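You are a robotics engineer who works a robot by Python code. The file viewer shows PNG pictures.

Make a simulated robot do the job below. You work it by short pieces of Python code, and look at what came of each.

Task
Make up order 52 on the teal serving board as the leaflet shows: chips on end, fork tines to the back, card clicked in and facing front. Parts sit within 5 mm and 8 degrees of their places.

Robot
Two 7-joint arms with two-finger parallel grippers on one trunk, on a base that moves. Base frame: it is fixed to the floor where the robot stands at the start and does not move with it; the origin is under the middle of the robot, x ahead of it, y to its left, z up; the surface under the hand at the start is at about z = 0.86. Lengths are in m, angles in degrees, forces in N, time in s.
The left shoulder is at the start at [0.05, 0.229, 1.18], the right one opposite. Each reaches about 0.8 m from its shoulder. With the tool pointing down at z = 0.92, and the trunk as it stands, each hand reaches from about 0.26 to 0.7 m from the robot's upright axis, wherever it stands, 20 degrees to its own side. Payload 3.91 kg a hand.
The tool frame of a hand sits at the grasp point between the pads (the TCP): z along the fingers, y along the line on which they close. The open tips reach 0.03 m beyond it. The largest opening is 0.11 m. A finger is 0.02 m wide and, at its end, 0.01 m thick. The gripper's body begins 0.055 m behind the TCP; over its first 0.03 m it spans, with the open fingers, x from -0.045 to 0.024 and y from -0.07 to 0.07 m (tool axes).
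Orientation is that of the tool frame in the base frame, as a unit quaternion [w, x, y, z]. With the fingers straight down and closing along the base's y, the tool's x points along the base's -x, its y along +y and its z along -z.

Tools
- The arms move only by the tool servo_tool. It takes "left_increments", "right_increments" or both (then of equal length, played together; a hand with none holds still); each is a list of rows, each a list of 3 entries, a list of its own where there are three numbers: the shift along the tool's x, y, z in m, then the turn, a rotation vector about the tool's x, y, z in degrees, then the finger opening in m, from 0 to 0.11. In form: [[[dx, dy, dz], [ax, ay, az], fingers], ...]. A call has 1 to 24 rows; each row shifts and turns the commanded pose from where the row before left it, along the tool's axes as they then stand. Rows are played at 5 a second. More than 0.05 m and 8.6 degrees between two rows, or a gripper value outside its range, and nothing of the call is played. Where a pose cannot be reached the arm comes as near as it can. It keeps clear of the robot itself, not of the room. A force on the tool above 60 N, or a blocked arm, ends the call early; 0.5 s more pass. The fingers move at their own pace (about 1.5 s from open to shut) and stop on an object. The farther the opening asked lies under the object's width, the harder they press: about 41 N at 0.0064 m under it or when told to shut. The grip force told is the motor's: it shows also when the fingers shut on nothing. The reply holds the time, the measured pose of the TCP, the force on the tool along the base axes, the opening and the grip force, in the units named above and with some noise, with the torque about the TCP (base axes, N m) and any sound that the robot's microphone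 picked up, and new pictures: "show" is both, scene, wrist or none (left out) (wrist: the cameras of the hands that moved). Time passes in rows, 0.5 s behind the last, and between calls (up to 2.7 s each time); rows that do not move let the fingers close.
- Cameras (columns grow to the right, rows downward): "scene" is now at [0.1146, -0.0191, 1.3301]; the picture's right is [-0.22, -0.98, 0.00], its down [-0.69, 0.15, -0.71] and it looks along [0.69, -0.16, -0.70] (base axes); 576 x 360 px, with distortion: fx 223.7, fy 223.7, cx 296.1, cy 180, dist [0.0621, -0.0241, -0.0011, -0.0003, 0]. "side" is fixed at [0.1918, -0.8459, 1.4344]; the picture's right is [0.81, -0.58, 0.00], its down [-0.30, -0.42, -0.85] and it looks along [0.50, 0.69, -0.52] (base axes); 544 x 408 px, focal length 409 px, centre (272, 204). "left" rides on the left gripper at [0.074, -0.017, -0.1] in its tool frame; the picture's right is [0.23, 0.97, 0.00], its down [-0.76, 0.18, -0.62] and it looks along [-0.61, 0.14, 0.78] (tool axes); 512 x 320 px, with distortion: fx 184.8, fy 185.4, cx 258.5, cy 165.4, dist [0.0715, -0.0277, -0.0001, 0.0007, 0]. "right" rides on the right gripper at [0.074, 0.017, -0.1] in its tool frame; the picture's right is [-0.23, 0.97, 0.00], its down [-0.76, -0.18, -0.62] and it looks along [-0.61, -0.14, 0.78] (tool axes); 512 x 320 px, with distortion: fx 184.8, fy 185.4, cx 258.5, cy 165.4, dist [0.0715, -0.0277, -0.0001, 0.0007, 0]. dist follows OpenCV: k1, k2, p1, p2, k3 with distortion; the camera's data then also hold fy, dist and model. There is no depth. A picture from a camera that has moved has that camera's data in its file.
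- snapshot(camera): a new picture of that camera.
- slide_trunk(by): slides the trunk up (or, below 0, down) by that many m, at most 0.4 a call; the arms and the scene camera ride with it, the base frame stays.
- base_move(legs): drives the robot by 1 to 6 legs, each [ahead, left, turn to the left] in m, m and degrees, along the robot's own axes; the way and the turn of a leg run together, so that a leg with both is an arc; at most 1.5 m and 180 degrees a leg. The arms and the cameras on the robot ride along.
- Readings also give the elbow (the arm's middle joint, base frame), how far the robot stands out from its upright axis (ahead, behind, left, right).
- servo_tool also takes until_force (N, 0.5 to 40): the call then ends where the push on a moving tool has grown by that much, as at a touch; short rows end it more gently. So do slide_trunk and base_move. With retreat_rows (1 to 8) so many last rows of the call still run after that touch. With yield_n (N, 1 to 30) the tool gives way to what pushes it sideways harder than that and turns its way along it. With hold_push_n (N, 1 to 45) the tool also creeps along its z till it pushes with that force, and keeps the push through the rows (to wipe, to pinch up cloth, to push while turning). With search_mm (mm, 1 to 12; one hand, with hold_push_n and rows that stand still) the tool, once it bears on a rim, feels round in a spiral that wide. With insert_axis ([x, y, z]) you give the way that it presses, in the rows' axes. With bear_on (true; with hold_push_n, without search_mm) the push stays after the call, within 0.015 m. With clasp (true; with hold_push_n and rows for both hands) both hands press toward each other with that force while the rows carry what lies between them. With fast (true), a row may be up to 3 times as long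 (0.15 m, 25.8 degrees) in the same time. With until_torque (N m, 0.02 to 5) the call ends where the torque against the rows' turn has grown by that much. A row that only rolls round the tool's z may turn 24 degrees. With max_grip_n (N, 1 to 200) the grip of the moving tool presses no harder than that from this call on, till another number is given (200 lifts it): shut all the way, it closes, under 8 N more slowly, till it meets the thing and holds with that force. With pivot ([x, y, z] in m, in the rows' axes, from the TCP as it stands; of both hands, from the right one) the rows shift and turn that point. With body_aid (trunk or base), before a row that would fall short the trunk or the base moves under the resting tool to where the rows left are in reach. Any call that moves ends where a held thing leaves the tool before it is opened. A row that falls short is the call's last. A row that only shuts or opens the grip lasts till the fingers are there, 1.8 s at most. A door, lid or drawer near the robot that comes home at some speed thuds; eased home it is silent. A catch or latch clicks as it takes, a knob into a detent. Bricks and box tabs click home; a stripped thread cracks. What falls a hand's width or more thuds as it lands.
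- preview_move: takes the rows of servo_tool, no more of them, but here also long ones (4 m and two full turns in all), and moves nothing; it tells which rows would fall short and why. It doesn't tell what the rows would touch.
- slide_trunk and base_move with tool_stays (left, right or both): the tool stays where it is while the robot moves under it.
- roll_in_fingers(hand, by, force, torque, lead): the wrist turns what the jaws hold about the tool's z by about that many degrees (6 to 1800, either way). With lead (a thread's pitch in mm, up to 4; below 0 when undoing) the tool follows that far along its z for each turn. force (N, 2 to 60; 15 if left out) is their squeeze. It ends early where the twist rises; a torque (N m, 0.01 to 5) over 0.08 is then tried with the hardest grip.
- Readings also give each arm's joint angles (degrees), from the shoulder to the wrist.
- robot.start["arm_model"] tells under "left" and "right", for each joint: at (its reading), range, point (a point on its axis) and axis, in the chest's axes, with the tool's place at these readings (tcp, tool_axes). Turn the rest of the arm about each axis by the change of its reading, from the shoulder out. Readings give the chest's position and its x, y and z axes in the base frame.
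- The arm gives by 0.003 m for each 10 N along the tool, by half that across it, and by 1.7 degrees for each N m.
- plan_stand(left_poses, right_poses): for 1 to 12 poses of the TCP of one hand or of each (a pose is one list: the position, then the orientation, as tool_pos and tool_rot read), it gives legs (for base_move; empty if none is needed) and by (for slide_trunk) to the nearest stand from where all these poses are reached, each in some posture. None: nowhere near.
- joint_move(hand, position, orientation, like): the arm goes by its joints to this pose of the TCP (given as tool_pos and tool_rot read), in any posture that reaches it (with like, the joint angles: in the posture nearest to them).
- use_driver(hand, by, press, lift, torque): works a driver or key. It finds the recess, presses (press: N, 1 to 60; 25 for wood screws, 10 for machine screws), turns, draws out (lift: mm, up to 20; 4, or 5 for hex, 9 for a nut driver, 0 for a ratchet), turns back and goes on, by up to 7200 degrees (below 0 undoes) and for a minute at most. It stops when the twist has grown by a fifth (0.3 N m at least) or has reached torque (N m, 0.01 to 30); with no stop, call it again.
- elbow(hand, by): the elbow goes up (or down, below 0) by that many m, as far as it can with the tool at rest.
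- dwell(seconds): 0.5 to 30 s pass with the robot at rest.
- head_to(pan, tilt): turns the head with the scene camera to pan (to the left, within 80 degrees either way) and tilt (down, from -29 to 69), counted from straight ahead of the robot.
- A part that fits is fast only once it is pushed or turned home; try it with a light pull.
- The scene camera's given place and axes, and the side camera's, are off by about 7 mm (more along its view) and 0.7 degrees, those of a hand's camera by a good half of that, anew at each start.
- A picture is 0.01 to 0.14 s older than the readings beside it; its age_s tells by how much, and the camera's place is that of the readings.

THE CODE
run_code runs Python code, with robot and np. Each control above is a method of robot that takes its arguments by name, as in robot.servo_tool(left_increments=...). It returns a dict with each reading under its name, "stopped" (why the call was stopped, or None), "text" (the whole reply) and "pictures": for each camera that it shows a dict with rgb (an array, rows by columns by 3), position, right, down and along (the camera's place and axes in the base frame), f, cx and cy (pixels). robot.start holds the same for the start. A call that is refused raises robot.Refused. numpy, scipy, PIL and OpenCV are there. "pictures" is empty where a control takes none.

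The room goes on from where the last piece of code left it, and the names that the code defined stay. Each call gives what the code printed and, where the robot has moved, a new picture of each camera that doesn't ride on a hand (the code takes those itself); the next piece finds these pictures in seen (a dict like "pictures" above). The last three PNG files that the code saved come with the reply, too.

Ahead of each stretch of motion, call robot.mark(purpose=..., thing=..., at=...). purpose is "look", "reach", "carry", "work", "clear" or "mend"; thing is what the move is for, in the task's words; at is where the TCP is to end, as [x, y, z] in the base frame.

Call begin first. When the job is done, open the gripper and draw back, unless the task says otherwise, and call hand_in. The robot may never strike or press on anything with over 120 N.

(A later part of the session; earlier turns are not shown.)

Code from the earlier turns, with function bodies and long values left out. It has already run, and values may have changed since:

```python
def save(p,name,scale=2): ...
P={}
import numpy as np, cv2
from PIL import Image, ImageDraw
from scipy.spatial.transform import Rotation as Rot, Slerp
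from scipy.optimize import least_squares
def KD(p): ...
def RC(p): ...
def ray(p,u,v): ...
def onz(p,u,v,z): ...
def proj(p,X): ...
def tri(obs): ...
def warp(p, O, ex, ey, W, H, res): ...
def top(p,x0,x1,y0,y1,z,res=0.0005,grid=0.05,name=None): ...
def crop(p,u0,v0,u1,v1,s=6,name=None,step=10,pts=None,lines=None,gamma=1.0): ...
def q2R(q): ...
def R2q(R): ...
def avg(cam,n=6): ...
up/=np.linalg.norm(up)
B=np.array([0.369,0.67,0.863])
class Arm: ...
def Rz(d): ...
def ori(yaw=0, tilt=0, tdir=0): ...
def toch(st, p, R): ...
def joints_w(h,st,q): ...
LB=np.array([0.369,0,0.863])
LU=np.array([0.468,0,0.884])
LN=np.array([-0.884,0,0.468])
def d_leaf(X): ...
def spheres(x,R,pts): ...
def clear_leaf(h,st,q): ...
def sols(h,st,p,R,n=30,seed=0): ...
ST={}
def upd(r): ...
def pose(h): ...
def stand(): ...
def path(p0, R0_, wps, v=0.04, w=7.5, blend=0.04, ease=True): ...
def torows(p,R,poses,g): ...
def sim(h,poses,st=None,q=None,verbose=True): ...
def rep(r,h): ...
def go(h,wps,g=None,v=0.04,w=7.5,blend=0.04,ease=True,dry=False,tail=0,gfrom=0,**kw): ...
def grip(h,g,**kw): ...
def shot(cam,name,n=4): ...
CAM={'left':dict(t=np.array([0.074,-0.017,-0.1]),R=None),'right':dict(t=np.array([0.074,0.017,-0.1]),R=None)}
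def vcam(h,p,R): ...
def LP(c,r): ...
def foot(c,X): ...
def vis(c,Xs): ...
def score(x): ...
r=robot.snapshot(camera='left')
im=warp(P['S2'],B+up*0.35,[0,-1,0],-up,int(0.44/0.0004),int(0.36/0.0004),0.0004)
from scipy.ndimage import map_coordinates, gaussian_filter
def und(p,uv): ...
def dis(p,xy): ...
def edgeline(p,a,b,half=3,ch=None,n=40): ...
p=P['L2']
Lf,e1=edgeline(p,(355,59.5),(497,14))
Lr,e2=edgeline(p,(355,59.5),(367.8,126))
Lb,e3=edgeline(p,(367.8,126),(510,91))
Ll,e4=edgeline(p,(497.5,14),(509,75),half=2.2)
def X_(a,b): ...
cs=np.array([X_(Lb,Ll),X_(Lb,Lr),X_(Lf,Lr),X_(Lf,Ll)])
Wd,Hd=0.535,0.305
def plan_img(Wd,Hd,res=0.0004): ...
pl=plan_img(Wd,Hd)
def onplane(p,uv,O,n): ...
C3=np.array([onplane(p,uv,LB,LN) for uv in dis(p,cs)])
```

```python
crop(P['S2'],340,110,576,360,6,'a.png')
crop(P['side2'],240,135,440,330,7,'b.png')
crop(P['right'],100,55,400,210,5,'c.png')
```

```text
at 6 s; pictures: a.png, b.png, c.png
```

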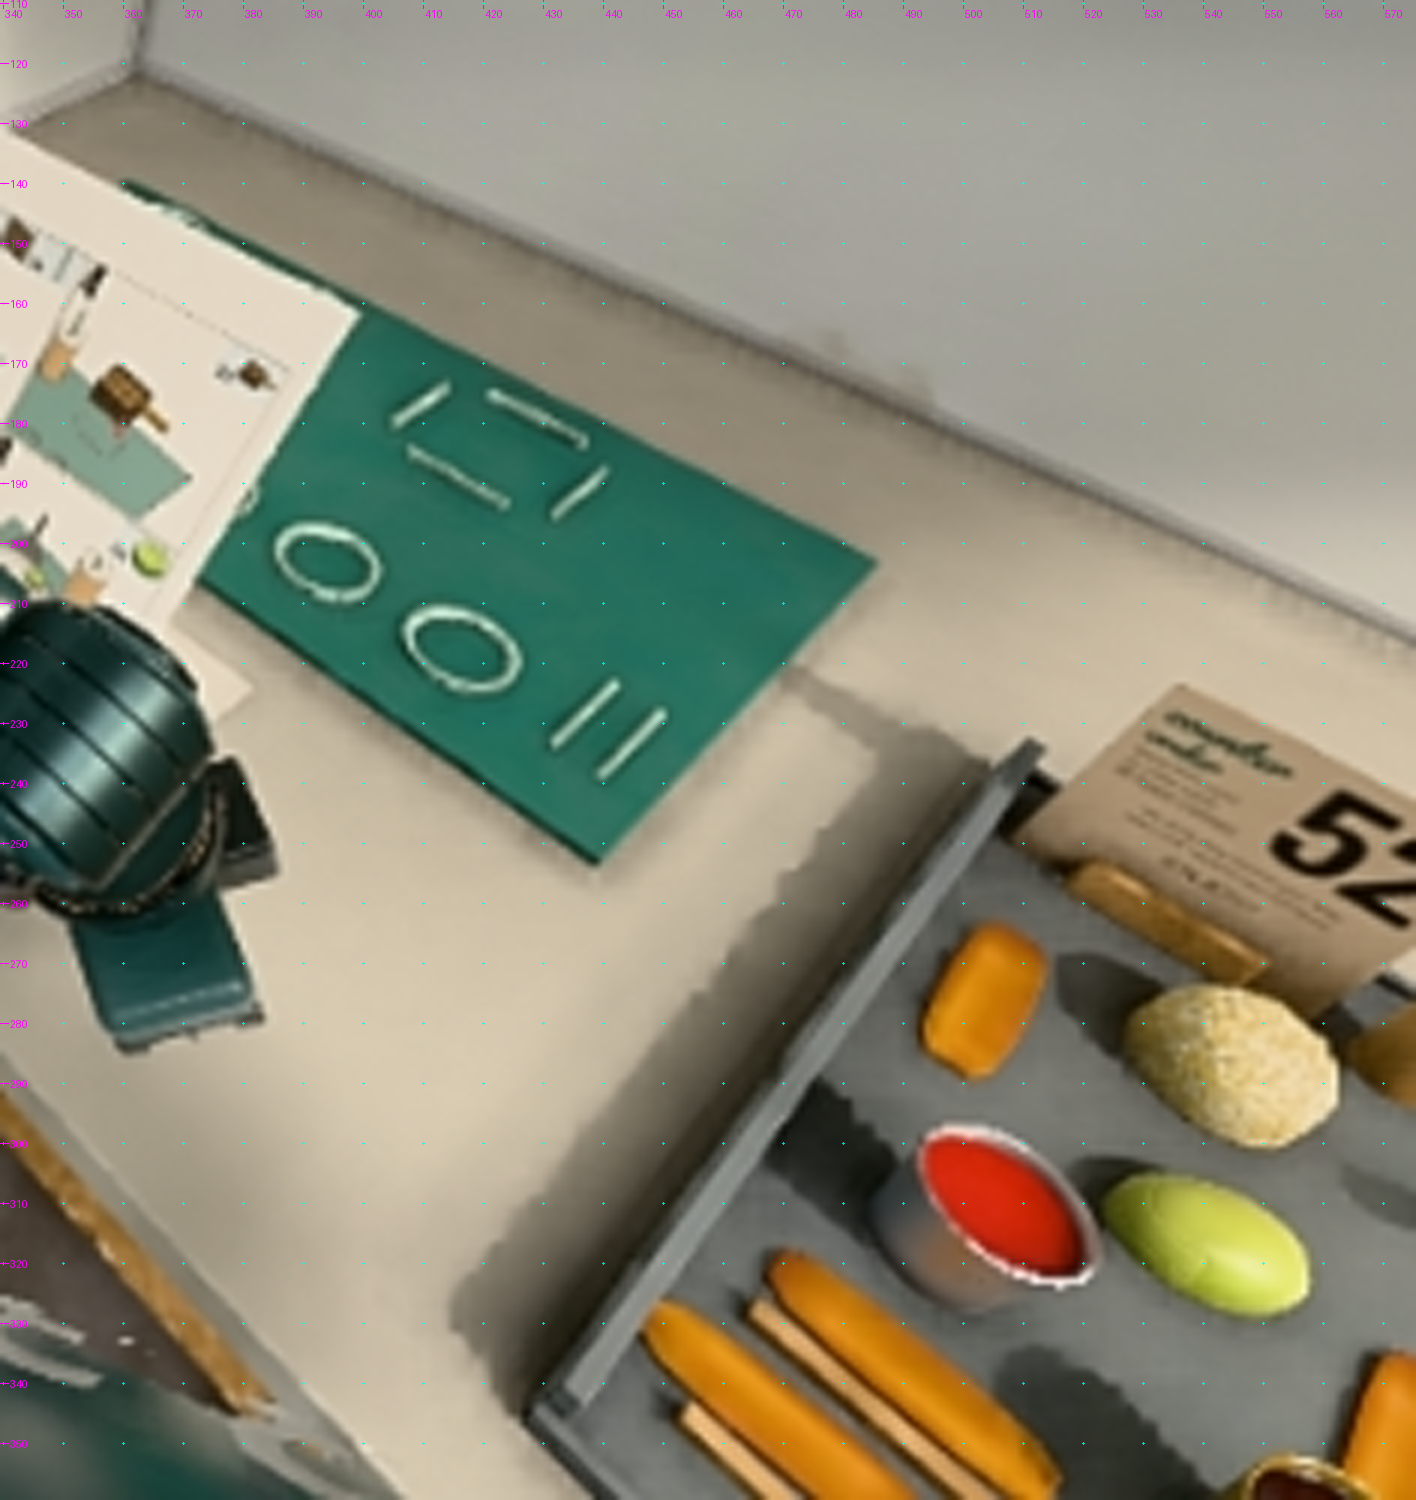

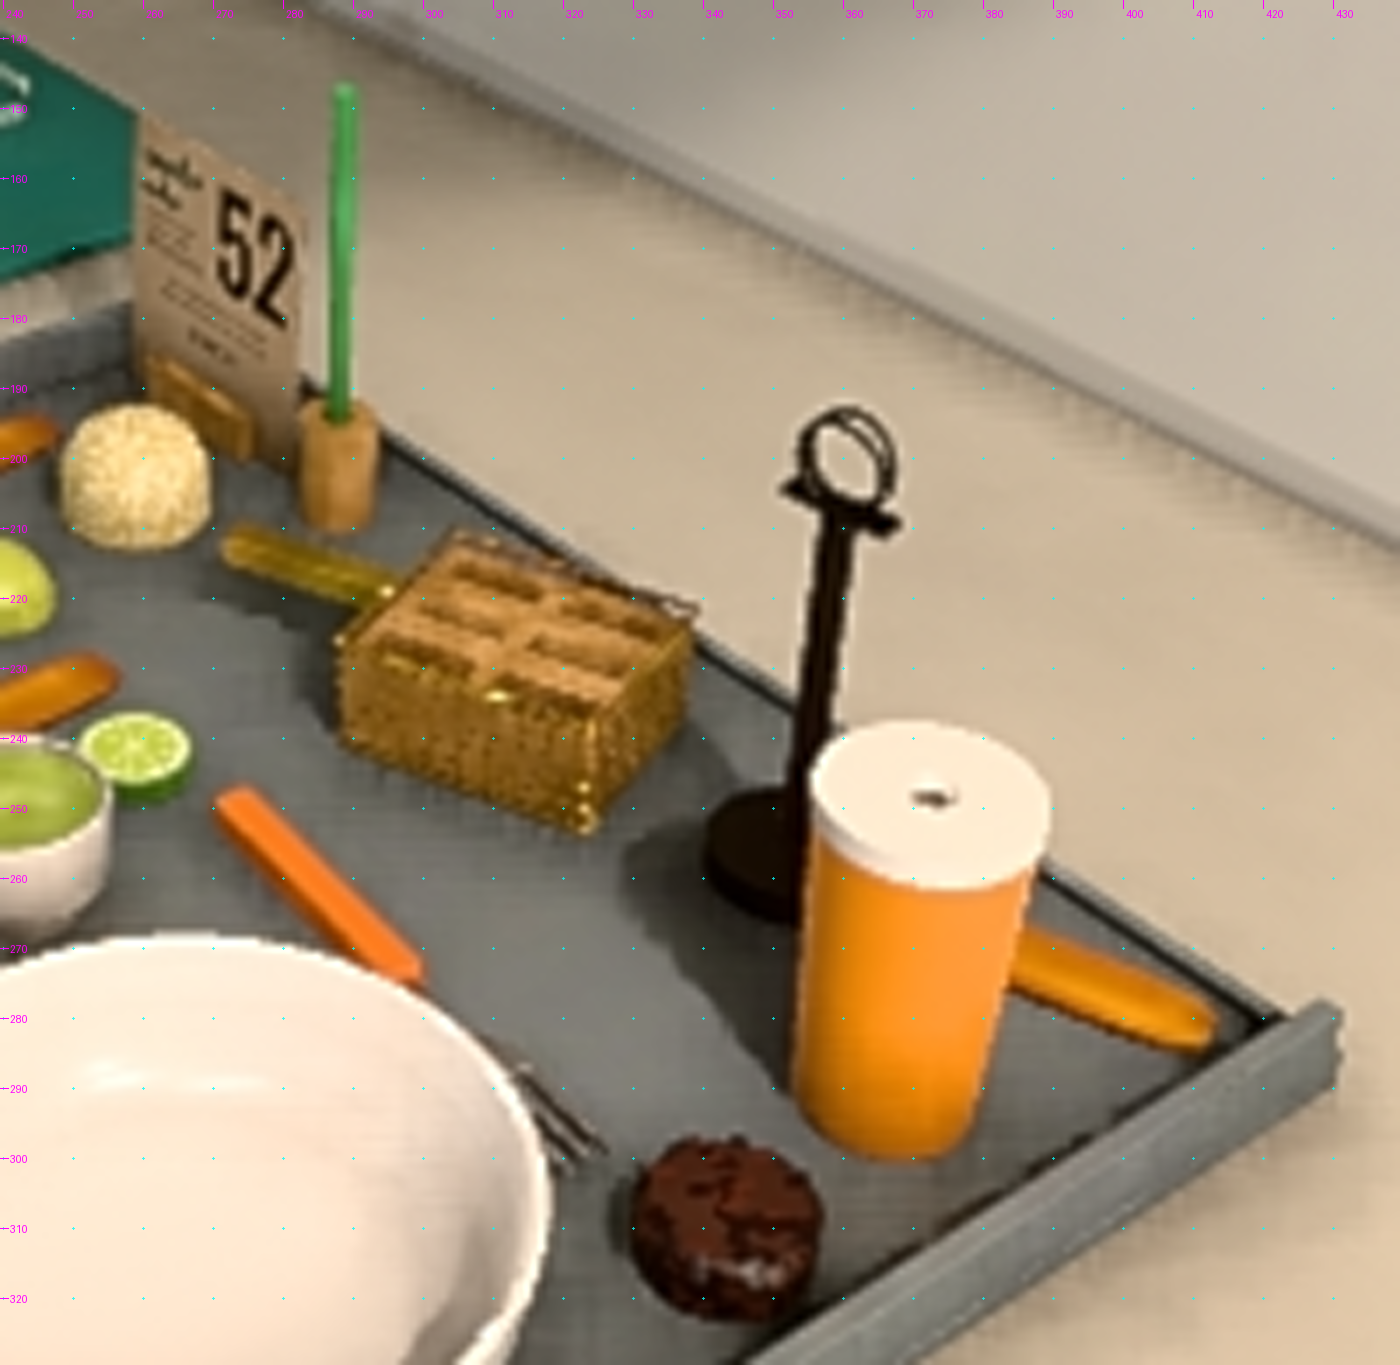

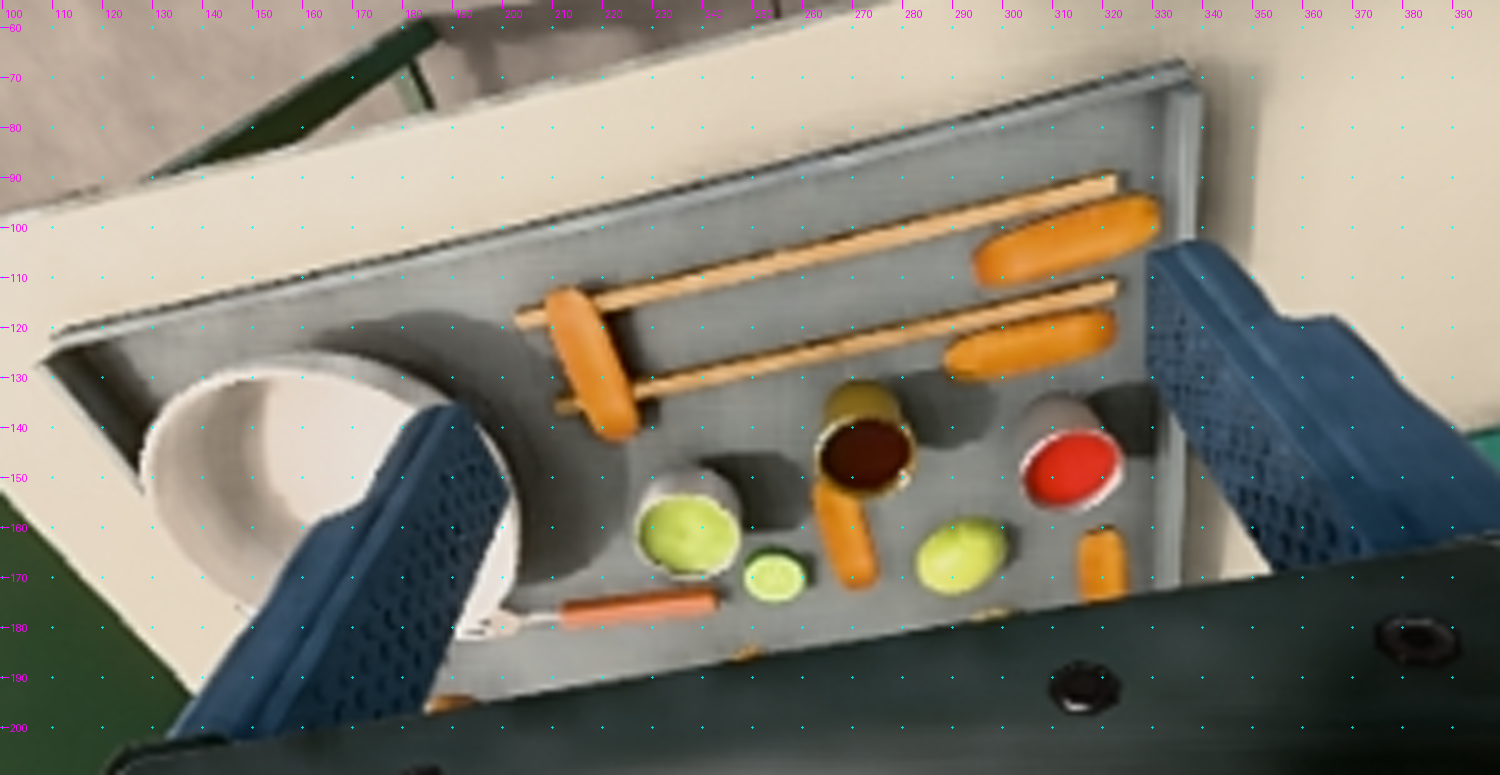

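```python
open('/workdir/b.py','w').write('''
OBS={}; TOBS=[]; PRI=[]
COR={c:np.zeros(6) for c in ('scene','side','left','right')}
def add(name,u0,v0,s,sig=0.6,**pts):
    for k,(c,r) in pts.items(): OBS[(name,k)]=(u0+c/s-.5,v0+r/s-.5,sig)
def cor(p,x=None):
    if isinstance(p,str): p=P[p]
    x=COR[p['cam']] if x is None else x
    R=RC(p); d=dict(p); M=Rot.from_rotvec(x[3:]).as_matrix()@R
    d.update(position=np.array(p['position'])+R.T@x[:3],right=M[0],down=M[1],along=M[2]); return d
def toolcam(h,x=None):
    d=dict(P[h]); M=CAM[h]['R']; d.update(position=CAM[h]['t'],right=M[0],down=M[1],along=M[2],cam=h); return cor(d,x)
def campose(p):
    # the tool's pose that belongs to a hand camera's picture
    if isinstance(p,str): p=P[p]
    h=p['cam']; R=RC(p).T@CAM[h]['R']; return np.array(p['position'])-R@CAM[h]['t'],R
PT={}
def ba(verbose=True):
    cams=list(COR); names=sorted({k for _,k in OBS}); names=[k for k in names if sum(1 for (_,j) in OBS if j==k)>=2]
    pics=sorted({n for n,_ in OBS})
    X0=[PT[k] if k in PT else tri([(cor(n),o[0],o[1]) for (n,j),o in OBS.items() if j==k])[0] for k in names]
    idx={k:i for i,k in enumerate(names)}
    by={n:[(idx[k],*o) for (m,k),o in OBS.items() if m==n and k in idx] for n in pics}
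    by={n:np.array(v) for n,v in by.items() if len(v)}
    pn=list(by); npz=len(pn)
    def f(x,det=False):
        C={c:x[6*i:6*i+6] for i,c in enumerate(cams)}; E=x[24:24+6*npz].reshape(-1,6); X=x[24+6*npz:].reshape(-1,3); r=[]; D={}
        for c in cams:
            s=(0.007,0.7) if c in('scene','side') else (0.003,0.4)
            r.append(C[c][:3]/s[0]); r.append(C[c][3:]/np.radians(s[1]))
        for j,n in enumerate(pn):
            o=by[n]; s=(1e-5,1e-3) if P[n]['cam']=='side' else (0.0007,0.1)
            r.append(E[j,:3]/s[0]); r.append(E[j,3:]/np.radians(s[1]))
            e=proj(cor(n,C[P[n]['cam']]+E[j]),X[o[:,0].astype(int)])-o[:,1:3]; r.append((e/o[:,3:4]).ravel()); D[n]=e
        for h,Xt,u,v,s in TOBS:
            e=proj(toolcam(h,C[h]),Xt)[0]-[u,v]; r.append(e/s); D.setdefault('tool',[]).append(e.round(1).tolist())
        for fn in PRI: r.append(np.atleast_1d(fn(lambda k:X[idx[k]])))
        return D if det else np.concatenate(r)
    x0=np.r_[np.concatenate([COR[c] for c in cams]),np.zeros(6*npz),np.ravel(X0)]
    s=least_squares(f,x0,loss='soft_l1',f_scale=2,x_scale=0.01,max_nfev=25)
    for i,c in enumerate(cams): COR[c]=s.x[6*i:6*i+6]
    for k,X in zip(names,s.x[24+6*npz:].reshape(-1,3)): PT[k]=X
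    if verbose:
        for c in cams: print(c,(COR[c][:3]*1000).round(1),np.degrees(COR[c][3:]).round(2))
        D=f(s.x,True)
        for j,n in enumerate(pn):
            e=np.linalg.norm(D[n],axis=1); print(n,'rms %.2f'%np.sqrt((e**2).mean()),[(names[int(i)],round(float(a),1)) for i,a in zip(by[n][:,0],e) if a>1.3],(s.x[24+6*j:27+6*j]*1000).round(1),end='; ')
        print('tool',D.get('tool'))
def show(*ks):
    print('; '.join('%s %s'%(k,PT[k].round(4).tolist()) for k in (ks or PT)))
''')
exec(open('/workdir/b.py').read())
add('scene',240,85,6,lime=(540,499),red=(224,589),brown=(463,601),green=(657,528),straw=(315,87),hole=(962,189),cTL=(63,217),cTR=(263,196),r1L=(196,884),r1R=(880,760),r2L=(179,782),r2R=(820,674),ring=(779,90),bar=(771,118),fend=(606,470))
add('scene',0,0,3,bFR=(672,563),bBR=(673,399),s3=(560,533),s2=(472,545),s1=(380,558),cupr=(358,451),lBR=(425,838),lbb=(487,624))
add('R1',150,60,6,lime=(632,552),red=(939,420),brown=(727,405),green=(542,495),r1L=(983,115),r1R=(365,264),r2L=(986,228),r2R=(406,361),fend=(572,578))
add('right',100,55,5,lime=(774,578),red=(1072,468),brown=(865,455),green=(688,535),r1L=(1116,182),r1R=(516,321),r2L=(1118,288),r2R=(555,408),fend=(718,601))
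add('right',0,0,3,s2=(1313,461),cupr=(1413,575),lbb=(1309,363))
add('L1',0,0,3,lime=(205,270),red=(423,249),brown=(229,153),green=(77,170),r1L=(472,20),r2L=(483,122),fend=(152,273),bFR=(655,355),s3=(758,440),s2=(838,455),cupr=(916,607),lTR=(919,519),lBR=(930,67),lbb=(843,353))
add('left',0,0,3,lime=(82,322),red=(328,303),brown=(76,188),r1L=(381,16),r2L=(405,145),bFR=(631,415),s3=(754,508),s2=(849,525),s1=(941,540),lBR=(973,76),lbb=(853,413))
add('S2',340,110,6,bFR=(600,861),bBR=(879,563),bBL=(122,180),s3=(461,648),s2=(328,561),cTL=(1179,683),red=(1011,1206),lTR=(362,315),r1L=(686,1408),r2L=(755,1302),lbb=(255,688))
add('side2',240,135,7,straw=(345,87),hole=(934,797),cTL=(139,114),cTR=(308,215),lime=(136,748),ring=(846,458),bar=(840,504),fend=(235,793))
add('side',110,100,4,red=(346,419),brown=(376,512),green=(527,594),r1L=(137,513),r1R=(365,802),r2L=(215,485),bFR=(332,356),bBL=(367,68),s3=(338,272),s2=(293,239),s1=(252,206),cupr=(410,127),standr=(353,90),bowlr=(228,137),lbb=(197,296))
add('leaf',0,0,3,bFR=(1371,691),bBR=(1513,542),s3=(1288,586),s2=(1211,542),red=(1625,867),cTL=(1706,582),lBR=(1033,710),lbb=(1172,607))
add('L2',0,0,3,bFR=(745,531),s2=(1018,523),lBR=(995,127),lbb=(978,451))
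PRI[:]=[lambda X:(X('bFR')[2]-X('bBR')[2])/0.0005,lambda X:(X('bFR')[2]-X('bBL')[2])/0.0005]+[lambda X,k=k:(X('s3')[2]-X(k)[2])/0.0005 for k in('s1','s2','cupr')]+[lambda X,k=k:(X('r1L')[2]-X(k)[2])/0.0005 for k in('r1R','r2L','r2R')]
ba(); show()
def fing(w):
    L=[]
    for s in(-1,1):
        L.append([[0.01,s*w/2,-0.02],[0.01,s*w/2,0.03],[-0.01,s*w/2,0.03],[-0.01,s*w/2,-0.02]])
        L.append([[0.01,s*w/2,0.03],[0.01,s*(w/2+.01),0.03],[0.01,s*(w/2+.01),0.0]])
    return L
c=toolcam('left')
crop(P['left'],130,90,400,220,5,'a.png',lines=[proj(c,l) for l in fing(0.1098)],gamma=0.6)
crop(P['L2'],180,100,350,220,8,'b.png',lines=[proj(c,l) for l in fing(0.0353)],gamma=0.6)
```

```text
scene [ 0.4  6.6 -1.4] [-0.65  0.5  -0.01]
side [0.3 6.2 1.1] [ 0.23 -0.01 -0.19]
left [-0.1 -2.1  0.7] [ 0.15  0.32 -0.04]
right [ 1.3  4.1 -3.5] [ 0.56 -0.09  0.15]
L1 rms 0.37 [] [-0.3 -0.1 -0.1]; L2 rms 0.58 [] [ 0.3  0.1 -0.3]; R1 rms 0.26 [] [ 0.1 -0.  -0.1]; S2 rms 0.35 [] [-0.1 -0.  -0.1]; leaf rms 0.48 [] [0.1 0.2 0.1]; left rms 0.33 [] [ 0.  -0.1  0.5]; right rms 0.48 [] [-0.   0.2 -0.1]; scene rms 0.32 [] [-0.  -0.1 -0.1]; side rms 0.40 [] [-0.  0. -0.]; side2 rms 0.12 [] [ 0. -0.  0.]; tool None
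bBL [0.8958, 0.6214, 0.8616]; bBR [0.8973, 0.0956, 0.8616]; bFR [0.5973, 0.0951, 0.8616]; bar [0.7373, -0.3887, 0.9962]; brown [0.5026, -0.1563, 0.9109]; cTL [0.7541, -0.0102, 0.976]; cTR [0.7556, -0.1152, 0.9745]; cupr [0.8418, 0.4279, 0.8715]; fend [0.6121, -0.2674, 0.8741]; green [0.5357, -0.2601, 0.9035]; hole [0.6837, -0.477, 0.971]; lBR [0.3679, 0.2475, 0.8634]; lTR [0.522, 0.2514, 1.118]; lbb [0.5597, 0.2508, 0.8579]; lime [0.6013, -0.2285, 0.8732]; r1L [0.4094, -0.0235, 0.8732]; r1R [0.41, -0.3138, 0.873]; r2L [0.4595, -0.0229, 0.8732]; r2R [0.4603, -0.3126, 0.8731]; red [0.535, -0.056, 0.909]; ring [0.7368, -0.3892, 1.0118]; s1 [0.6524, 0.3536, 0.8715]; s2 [0.6535, 0.2754, 0.8715]; s3 [0.6533, 0.197, 0.8715]; straw [0.7491, -0.1428, 1.0345]
at 6 s; pictures: a.png, b.png
```

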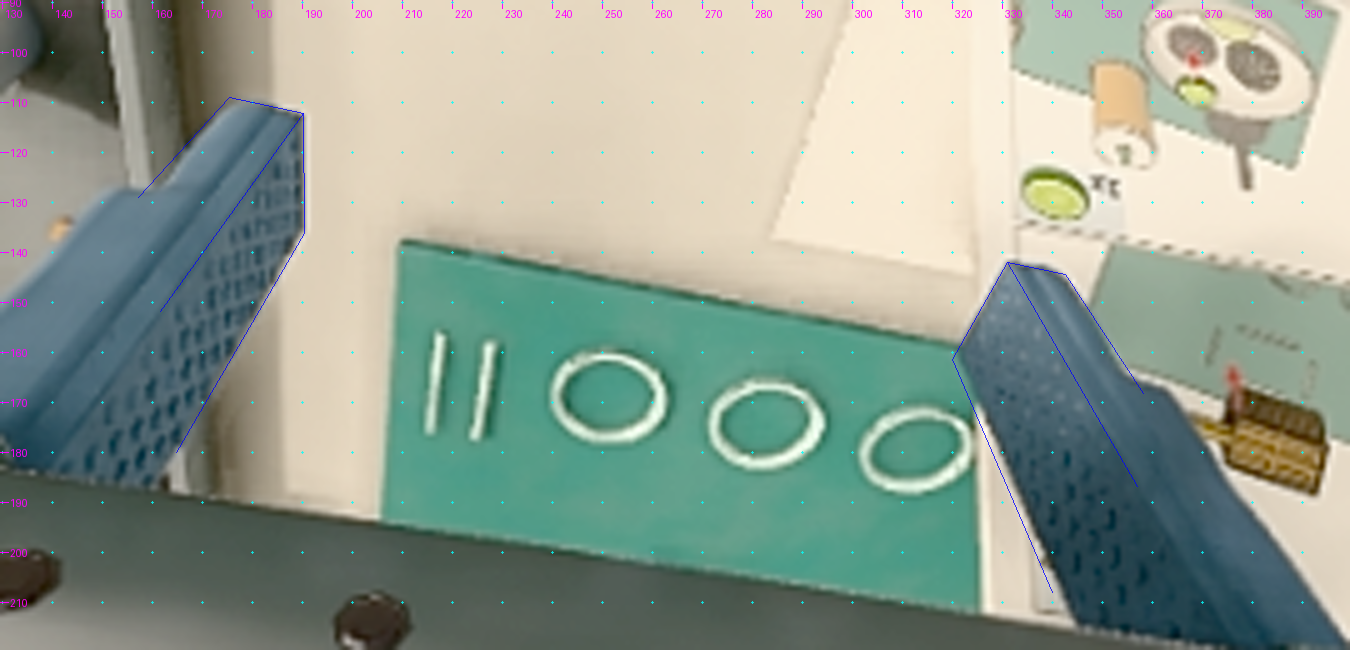

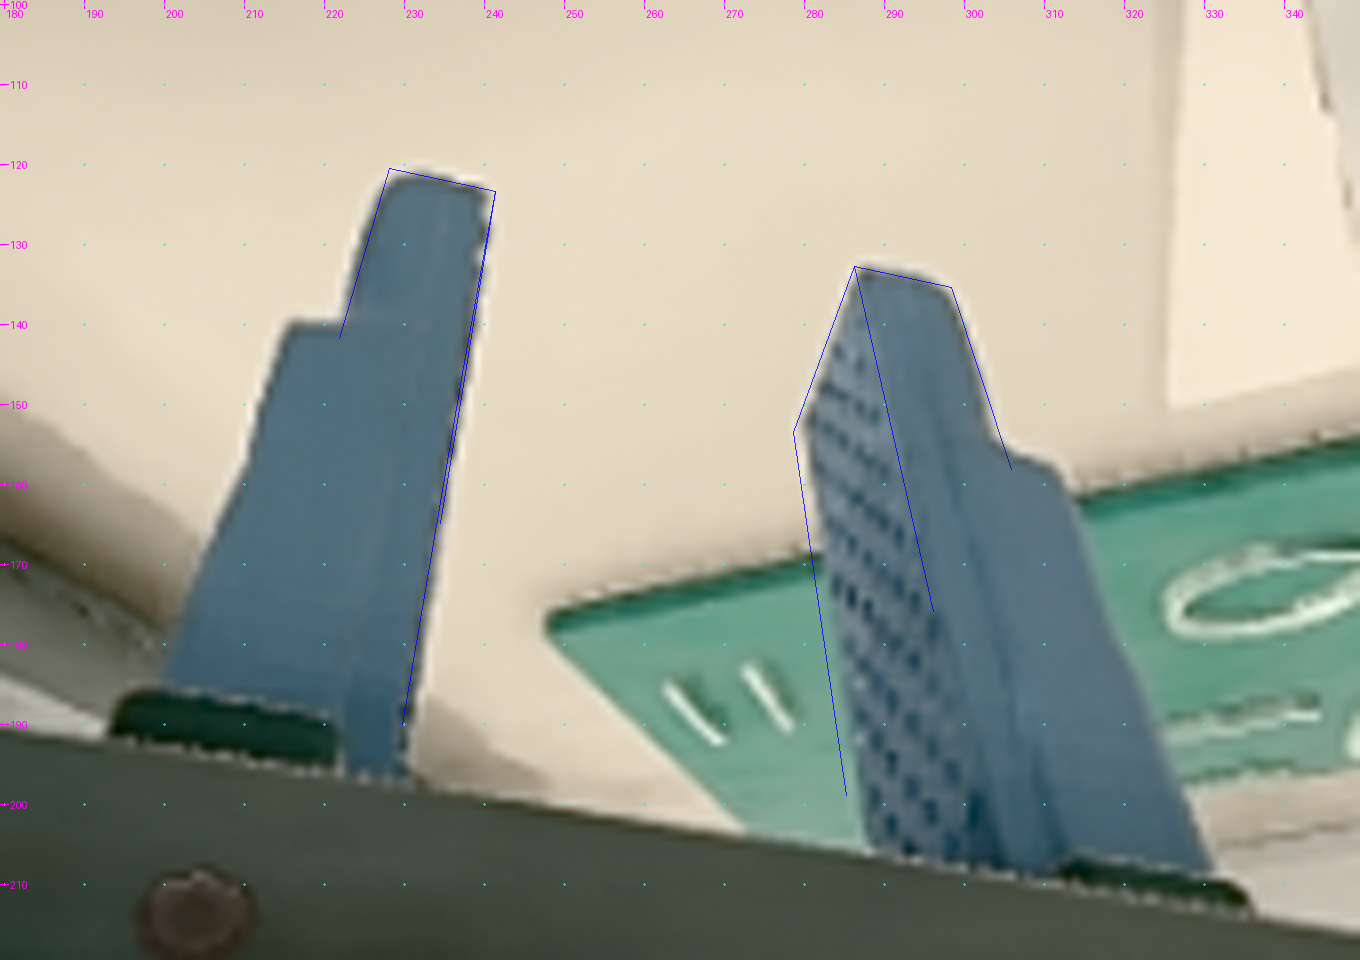

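```python
def pix(u0,v0,s,c,r): return (u0+c/s-.5,v0+r/s-.5)
TOBS[:]=[('left',[0.01,-0.0182,0.03],*pix(180,100,8,490,191),0.7),('left',[0.01,0.0182,0.03],*pix(180,100,8,860,268),0.7),
         ('left',[0.01,-0.0554,0.03],*pix(130,90,5,301,115),0.7),('left',[0.01,0.0554,0.03],*pix(130,90,5,1010,263),0.7),
         ('left',[-0.01,-0.0554,0.03],*pix(130,90,5,302,232),0.8),('left',[-0.01,0.0554,0.03],*pix(130,90,5,957,356),0.8)]
add('side2',240,135,7,barL=(783,487),barR=(898,523)); add('scene',240,85,6,barL=(741,123),barR=(803,113))
add('S2',340,110,6,1.5,corner=(137,75)); add('side',110,100,4,1.5,corner=(437,22))
ba(); show()
d=PT['barL']-PT['barR']; print('bar dir',np.degrees(np.arctan2(d[1],d[0])),np.linalg.norm(d))
for n,a,b in(('side2',pix(240,135,7,783,487),pix(240,135,7,898,523)),('scene',pix(240,85,6,741,123),pix(240,85,6,803,113))):
    d=onz(cor(n),*a,PT['bar'][2])-onz(cor(n),*b,PT['bar'][2]); print(n,np.degrees(np.arctan2(d[1],d[0])),np.linalg.norm(d))
print('ring top',onz(cor('side2'),*pix(240,135,7,848,408),1.025))
print('wall foot',onz(cor('side2'),60,336,0),onz(cor('side2'),20,346,0),onz(cor('side2'),130,299,0),'leg',onz(cor('side2'),107,312,0))
def plan(c,r): return np.array([PT['bBR'][0]-0.300*r/762.5,PT['bBL'][1]-(PT['bBL'][1]-PT['bBR'][1])*c/1337.5])
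for k,(c,r) in dict(stand=(168,122),cup=(476,129),basket=(886,206),bowl=(272,494),rice=(191,450),patty=(348,433),lime=(351,438),avo=(277,585),s1=(667,608),s2=(868,608),s3=(1067,606),fend=(1246,703),ftip=(1247,236)).items(): print(k,plan(c,r).round(4))
crop(P['side2'],0,0,272,408,3,'side.png',step=20,gamma=0.7)
top(cor('side2'),0.35,0.85,-0.58,0.05,0.868,res=0.0006,name='t1.png')
top(cor('R1'),0.35,0.85,-0.58,0.05,0.872,res=0.0006,name='t2.png')
```

```text
scene [ 0.4  6.5 -1.6] [-0.65  0.5  -0.03]
side [-0.4  6.7  1. ] [ 0.2  -0.04 -0.22]
left [-0.2 -2.1  0.4] [ 0.16  0.34 -0.09]
right [ 1.2  4.  -3.7] [ 0.55 -0.08  0.12]
L1 rms 0.38 [] [-0.3 -0.1 -0.1]; L2 rms 0.59 [] [ 0.3  0.1 -0.3]; R1 rms 0.26 [] [ 0.1 -0.  -0.1]; S2 rms 0.41 [] [-0.1 -0.1 -0. ]; leaf rms 0.47 [] [0.1 0.2 0.1]; left rms 0.33 [] [ 0.  -0.1  0.5]; right rms 0.48 [] [-0.   0.2 -0.1]; scene rms 0.35 [] [ 0.  -0.1 -0.1]; side rms 0.43 [] [-0.  0. -0.]; side2 rms 0.20 [] [ 0. -0.  0.]; tool [[0.2, -0.1], [-0.0, -0.0], [-0.0, -0.4], [0.0, -0.1], [0.0, 0.2], [-0.3, 0.7]]
bBL [0.896, 0.6213, 0.8618]; bBR [0.897, 0.0953, 0.8619]; bFR [0.5972, 0.095, 0.8619]; bar [0.7368, -0.3889, 0.9963]; brown [0.5023, -0.1564, 0.9111]; cTL [0.7539, -0.0104, 0.9762]; cTR [0.7553, -0.1154, 0.9746]; cupr [0.8419, 0.4276, 0.8718]; fend [0.6117, -0.2675, 0.8744]; green [0.5353, -0.2601, 0.9037]; hole [0.6832, -0.4771, 0.9711]; lBR [0.3679, 0.2475, 0.8634]; lTR [0.5221, 0.2513, 1.1181]; lbb [0.5597, 0.2507, 0.8581]; lime [0.6009, -0.2286, 0.8734]; r1L [0.4092, -0.0236, 0.8734]; r1R [0.4097, -0.3138, 0.8732]; r2L [0.4593, -0.023, 0.8734]; r2R [0.4599, -0.3126, 0.8733]; red [0.5348, -0.0562, 0.9093]; ring [0.7363, -0.3893, 1.0118]; s1 [0.6525, 0.3535, 0.8718]; s2 [0.6535, 0.2752, 0.8718]; s3 [0.6533, 0.1968, 0.8718]; straw [0.7488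, -0.143, 1.0347]; barL [0.7328, -0.3708, 0.9954]; barR [0.7398, -0.4077, 0.9975]; corner [1.0434, 0.7329, 0.8549]
bar dir 100.79339787178715 0.037564579648815245
side2 110.2690378484404 0.035119266451133065
scene 94.14494345967165 0.03651171255313611
ring top [ 0.73984873 -0.38482179  1.025     ]
wall foot [0.1533919  0.69106008 0.        ] [0.00278661 0.7346549  0.        ] [0.47966496 0.73118094 0.        ] leg [0.36343705 0.71174888 0.        ]
stand [0.849  0.5552]
cup [0.8462 0.4341]
basket [0.8159 0.2729]
bowl [0.7026 0.5143]
rice [0.7199 0.5462]
patty [0.7266 0.4845]
lime [0.7247 0.4833]
avo [0.6668 0.5124]
s1 [0.6578 0.359 ]
s2 [0.6578 0.28  ]
s3 [0.6586 0.2017]
fend [0.6204 0.1313]
ftip [0.8041 0.1309]
at 6 s; pictures: side.png, t1.png, t2.png
```

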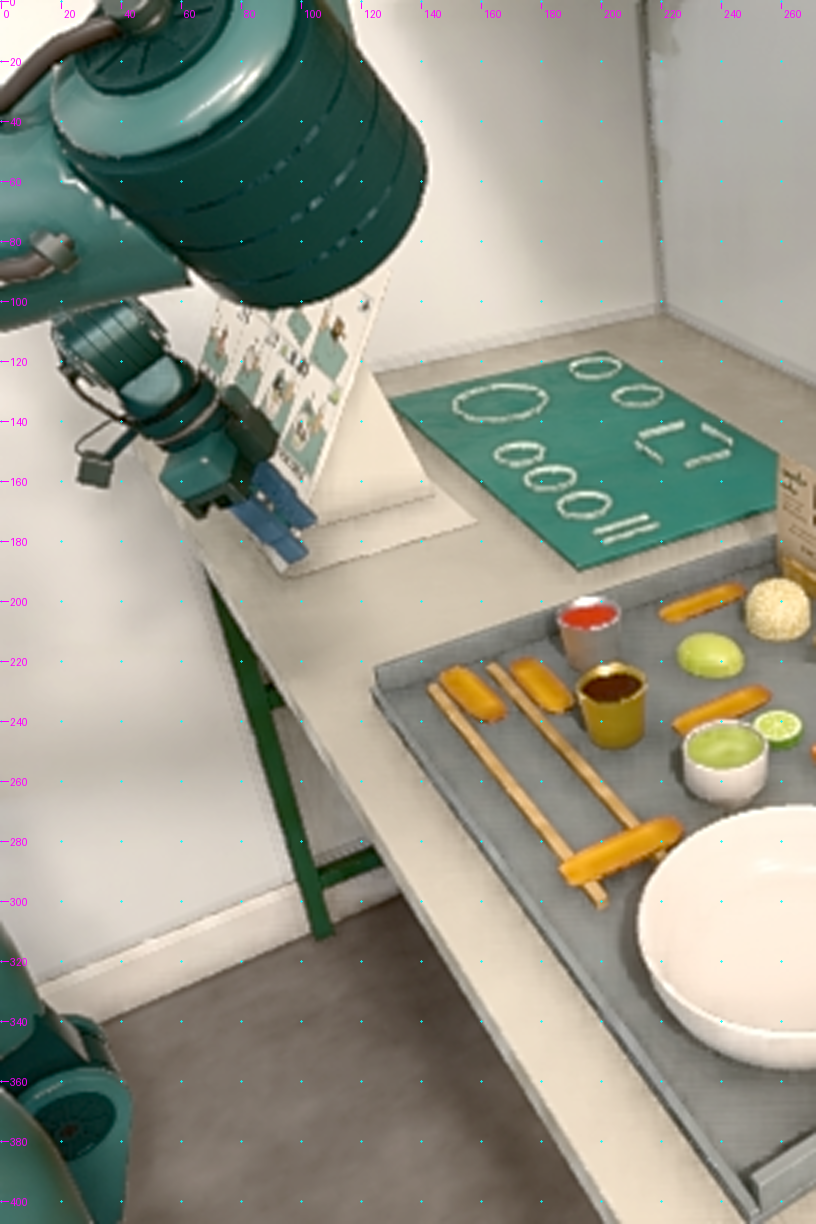

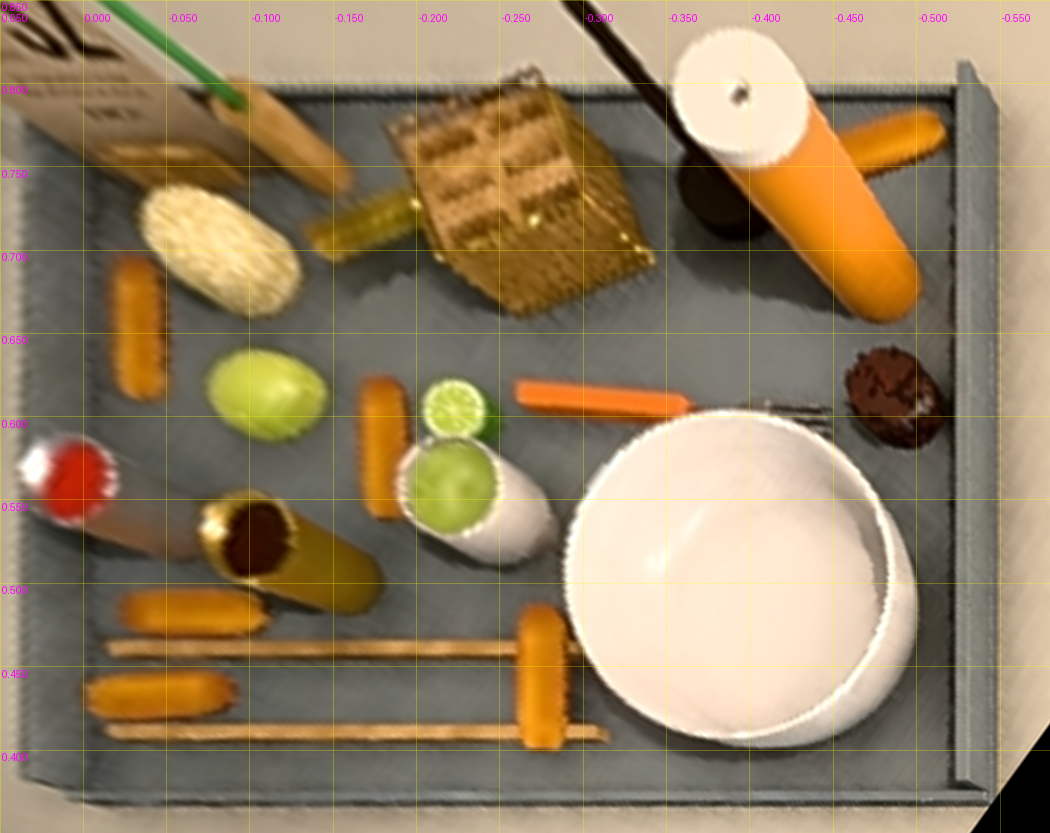

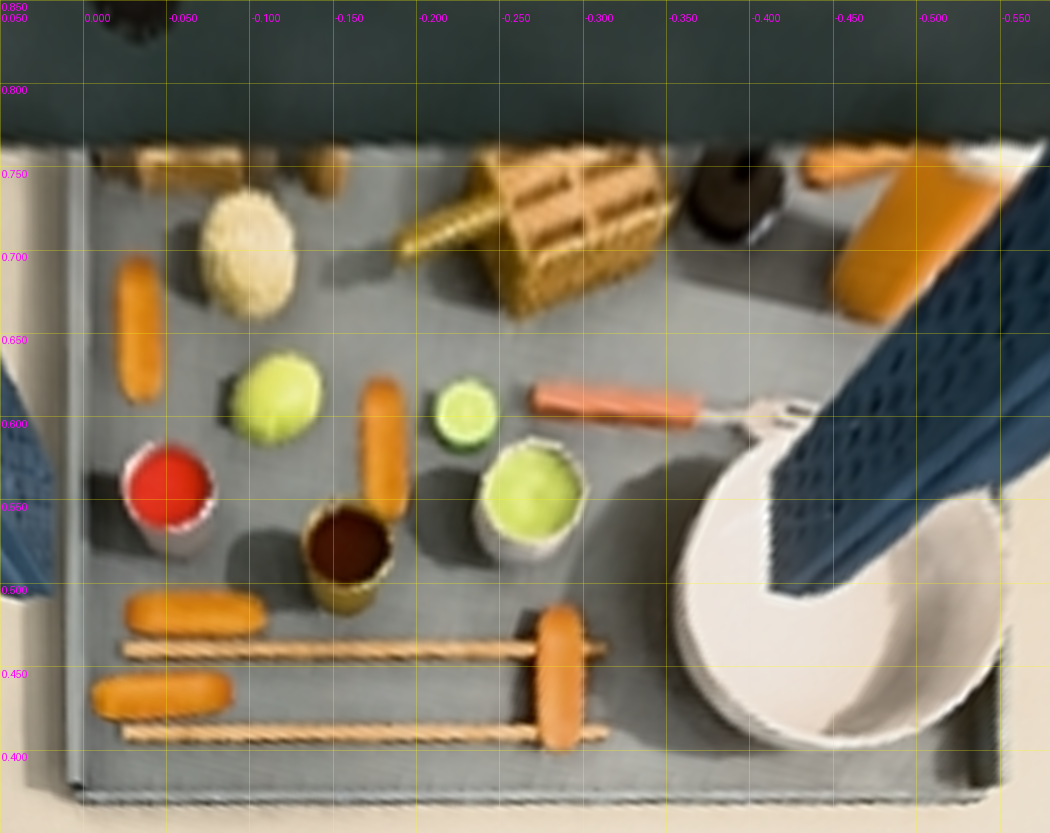

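```python
print('cabinet foot',onz(cor('scene'),1420/3,815/3,0),onz(cor('scene'),1445/3,825/3,0), 'top',tri([(cor('scene'),1430/3,250/3),(cor('scene'),1430/3,250/3+1)])[0] if 0 else '')
def carry(stA,stB,p,R):
    C=Rz(stB[2]-stA[2]); return C@(np.array(p)-[stA[0],stA[1],0])+[stB[0],stB[1],stB[3]-stA[3]],C@R
class Sim:
    def __init__(s,h='left'):
        s.h=h; s.st=stand(); s.p,s.R=pose(h); s.q=np.radians(ST[h+'_joint angles'])
    def go(s,name,wps,**kw):
        ps=path(s.p,s.R,wps,**kw); print('%-14s'%name,end=' '); s.q=sim(s.h,ps,s.st,s.q); s.p,s.R=ps[-1]
    def drive(s,st):
        n=max(2,int(np.hypot(st[0]-s.st[0],st[1]-s.st[1])/0.03))
        c=min(clear_leaf(s.h,tuple(np.array(s.st)*(1-t)+np.array(st)*t),s.q) for t in np.linspace(0,1,n))
        s.p,s.R=carry(s.st,st,s.p,s.R); s.st=st; print('drive',st,'tcp',s.p.round(3),'leaf %.3f'%c)
for th,x in ((-45,0.14),):
    SA=(x,-0.2,th,1.281); SB=(x,0.24,th,1.281)
    s=Sim(); s.go('raise',[([0.40,0.14,1.05],ori(10,12)),([0.45,0.15,1.12],ori(70))])
    s.drive(SA)
    s.go('pre',[([0.736,-0.389,1.09],ori(105))]); s.go('pick',[([0.736,-0.389,1.01],None)])
    s.go('lift',[([0.736,-0.389,1.09],None),([0.72,-0.30,1.22],ori(100))])
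    s.drive(SB)
    s.go('to place',[([0.849,0.555,1.10],ori(90))]); s.go('place',[([0.849,0.555,1.01],None)])
    s.go('up',[([0.849,0.555,1.09],None),([0.75,0.1,1.14],ori(60))])
    s.drive(SA)
    s.go('cup',[([0.683,-0.477,1.05],ori(45)),([0.683,-0.477,0.97],None)])
    s.go('lift',[([0.683,-0.477,1.08],None),([0.72,-0.30,1.2],ori(60))])
    s.drive(SB)
    s.go('to place',[([0.846,0.434,1.05],ori(90)),([0.846,0.434,0.97],None)])
    s.go('card',[([0.849,0.555,1.12],None)])
```

```text
cabinet foot [ 0.47388421 -1.14730292  0.        ] [ 0.44770242 -1.17833214  0.        ] top 
raise          sim n 16 err 0.0000 marg 12 leaf 0.017 q [ 92.  40. -88. 104. -87.  93. -46.] elbow [0.302 0.411 1.292]
drive (0.14, -0.2, -45, 1.281) tcp [ 0.564 -0.412  1.12 ] leaf 0.083
pre            sim n 12 err 0.0000 marg 22 leaf 0.310 q [ 92.  43. -94.  75. -88.  88.   1.] elbow [ 0.646 -0.102  1.29 ]
pick           sim n 4 err 0.0000 marg 29 leaf 0.307 q [ 84.  42. -96.  73. -91.  80.   1.] elbow [ 0.645 -0.108  1.255]
lift           sim n 8 err 0.0000 marg 11 leaf 0.285 q [106.  57. -90.  89. -81. 104.  -2.] elbow [ 0.639 -0.021  1.333]
drive (0.14, 0.24, -45, 1.281) tcp [0.72 0.14 1.22] leaf 0.125
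to place       sim n 13 err 0.0000 marg 11 leaf 0.090 q [ 82.  95. -82.  61. -90.  91. -79.] elbow [0.551 0.592 1.285]
place          sim n 4 err 0.0000 marg 28 leaf 0.090 q [ 69.  93. -88.  59. -79.  74. -81.] elbow [0.56  0.583 1.28 ]
up             sim n 16 err 0.0000 marg 13 leaf 0.086 q [ 86.  50. -75.  80. -95. 101. -46.] elbow [0.648 0.377 1.272]
drive (0.14, -0.2, -45, 1.281) tcp [ 0.75 -0.34  1.14] leaf 0.093
cup            sim n 8 err 0.0000 marg 15 leaf 0.295 q [ 77.  26. -90.  61. -97.  79. -54.] elbow [ 0.619 -0.189  1.217]
lift           sim n 10 err 0.0000 marg 12 leaf 0.279 q [103.  58. -88.  90. -83. 103. -42.] elbow [ 0.64  -0.018  1.322]
drive (0.14, 0.24, -45, 1.281) tcp [0.72 0.14 1.2 ] leaf 0.120
to place       sim n 13 err 0.0000 marg 13 leaf 0.085 q [ 69.  84. -90.  68. -84.  70. -62.] elbow [0.588 0.549 1.263]
card           sim n 7 err 0.0000 marg 21 leaf 0.087 q [ 72.  95. -69.  61. -90.  94. -79.] elbow [0.551 0.592 1.291]
at 6 s; pictures: none, as the robot has not moved
```

```python
open('/workdir/m.py','a').write('''
def drive(x,y,th,**kw):
    s=stand(); d=Rz(-s[2])[:2,:2]@np.array([x-s[0],y-s[1]]); a=np.radians(th-s[2])
    if abs(a)>1e-3:
        V=np.array([[np.sin(a),-(1-np.cos(a))],[1-np.cos(a),np.sin(a)]])/a; d=np.linalg.solve(V,d)
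    r=upd(robot.base_move(legs=[[float(d[0]),float(d[1]),float(th-s[2])]],**kw)); rep(r,'left'); print('   xyh',r['robot x, y, heading'],'out',r['stands out']); return r
def sync(h='left'):
    # settled pose of the tool, from the hand camera's data
    p=robot.snapshot(camera=h)['pictures'][h]; p['cam']=h; x,R=campose(p)
    ST[h+'_tool_pos']=x; ST[h+'_tool_rot']=R2q(Rot.from_matrix(R)); return x,R
''')
exec(open('/workdir/m.py').read().split('GR={')[1].split('\n',1)[1])
print(pose('left')[0],sync()[0])
robot.mark(purpose="reach", thing="card stand", at=[0.736,-0.389,1.01])
go('left',[([0.39,0.14,1.05],ori(10,12)),([0.46,0.15,1.12],ori(80))],g=0.04,dry=True)
r=go('left',[([0.39,0.14,1.05],ori(10,12)),([0.46,0.15,1.12],ori(80))],g=0.04)
shot('left','L3')
r=drive(0.13,-0.2,-45)
r=upd(robot.head_to(pan=35,tilt=42))
print(sync()[0])
shot('left','L4'); shot('scene','S3')
save(P['L3'],'a.png',3); save(P['L4'],'b.png',3)
```

```text
[0.3686 0.1786 0.9542] [0.36816577 0.17996432 0.95212512]
sim n 17 err 0.0000 marg 12 leaf 0.016 q [ 93.  39. -88. 101. -87.  93. -37.] elbow [0.305 0.407 1.293]
every row is in reach
t 9.6 left pos [0.4585 0.1494 1.1236] z [ 0.002  0.001 -1.   ] y [-0.984  0.178 -0.001] F [-0.1, 0.0, -0.3] T [0.01, -0.03, 0.04] w 0.0404 gf 0.1
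   q [83.5, 37.3, -75.4, 101.0, -93.1, 101.5, -37.4] elb [0.3069, 0.4029, 1.2541] leaf 0.078 stand [1.000e-03 0.000e+00 0.000e+00 1.279e+00] stop None ["left joints allow a turn about the tool's z of: [130.0, -210.0]"]
   miss mm [-1.5 -0.6  3.6] deg 0.25
t 12.2 left pos [ 0.5682 -0.42    1.1236] z [ 0.002  0.001 -1.   ] y [-0.578  0.816 -0.001] F [0.1, 0.5, 0.1] T [0.01, -0.01, 0.01] w 0.0404 gf 0.2
   q [83.5, 37.3, -75.4, 101.0, -93.1, 101.5, -37.4] elb [0.6361, -0.1318, 1.2546] leaf 0.318 stand [  0.136  -0.203 -44.485   1.28 ] stop None ['the trunk leant on something, up to 14 N']
   xyh [0.1374, -0.2044, -44.7] out [0.519, 0.295, 0.468, 0.487]
[ 0.56644752 -0.41901048  1.12299901]
at 13 s; pictures: scene, side, a.png, b.png
```

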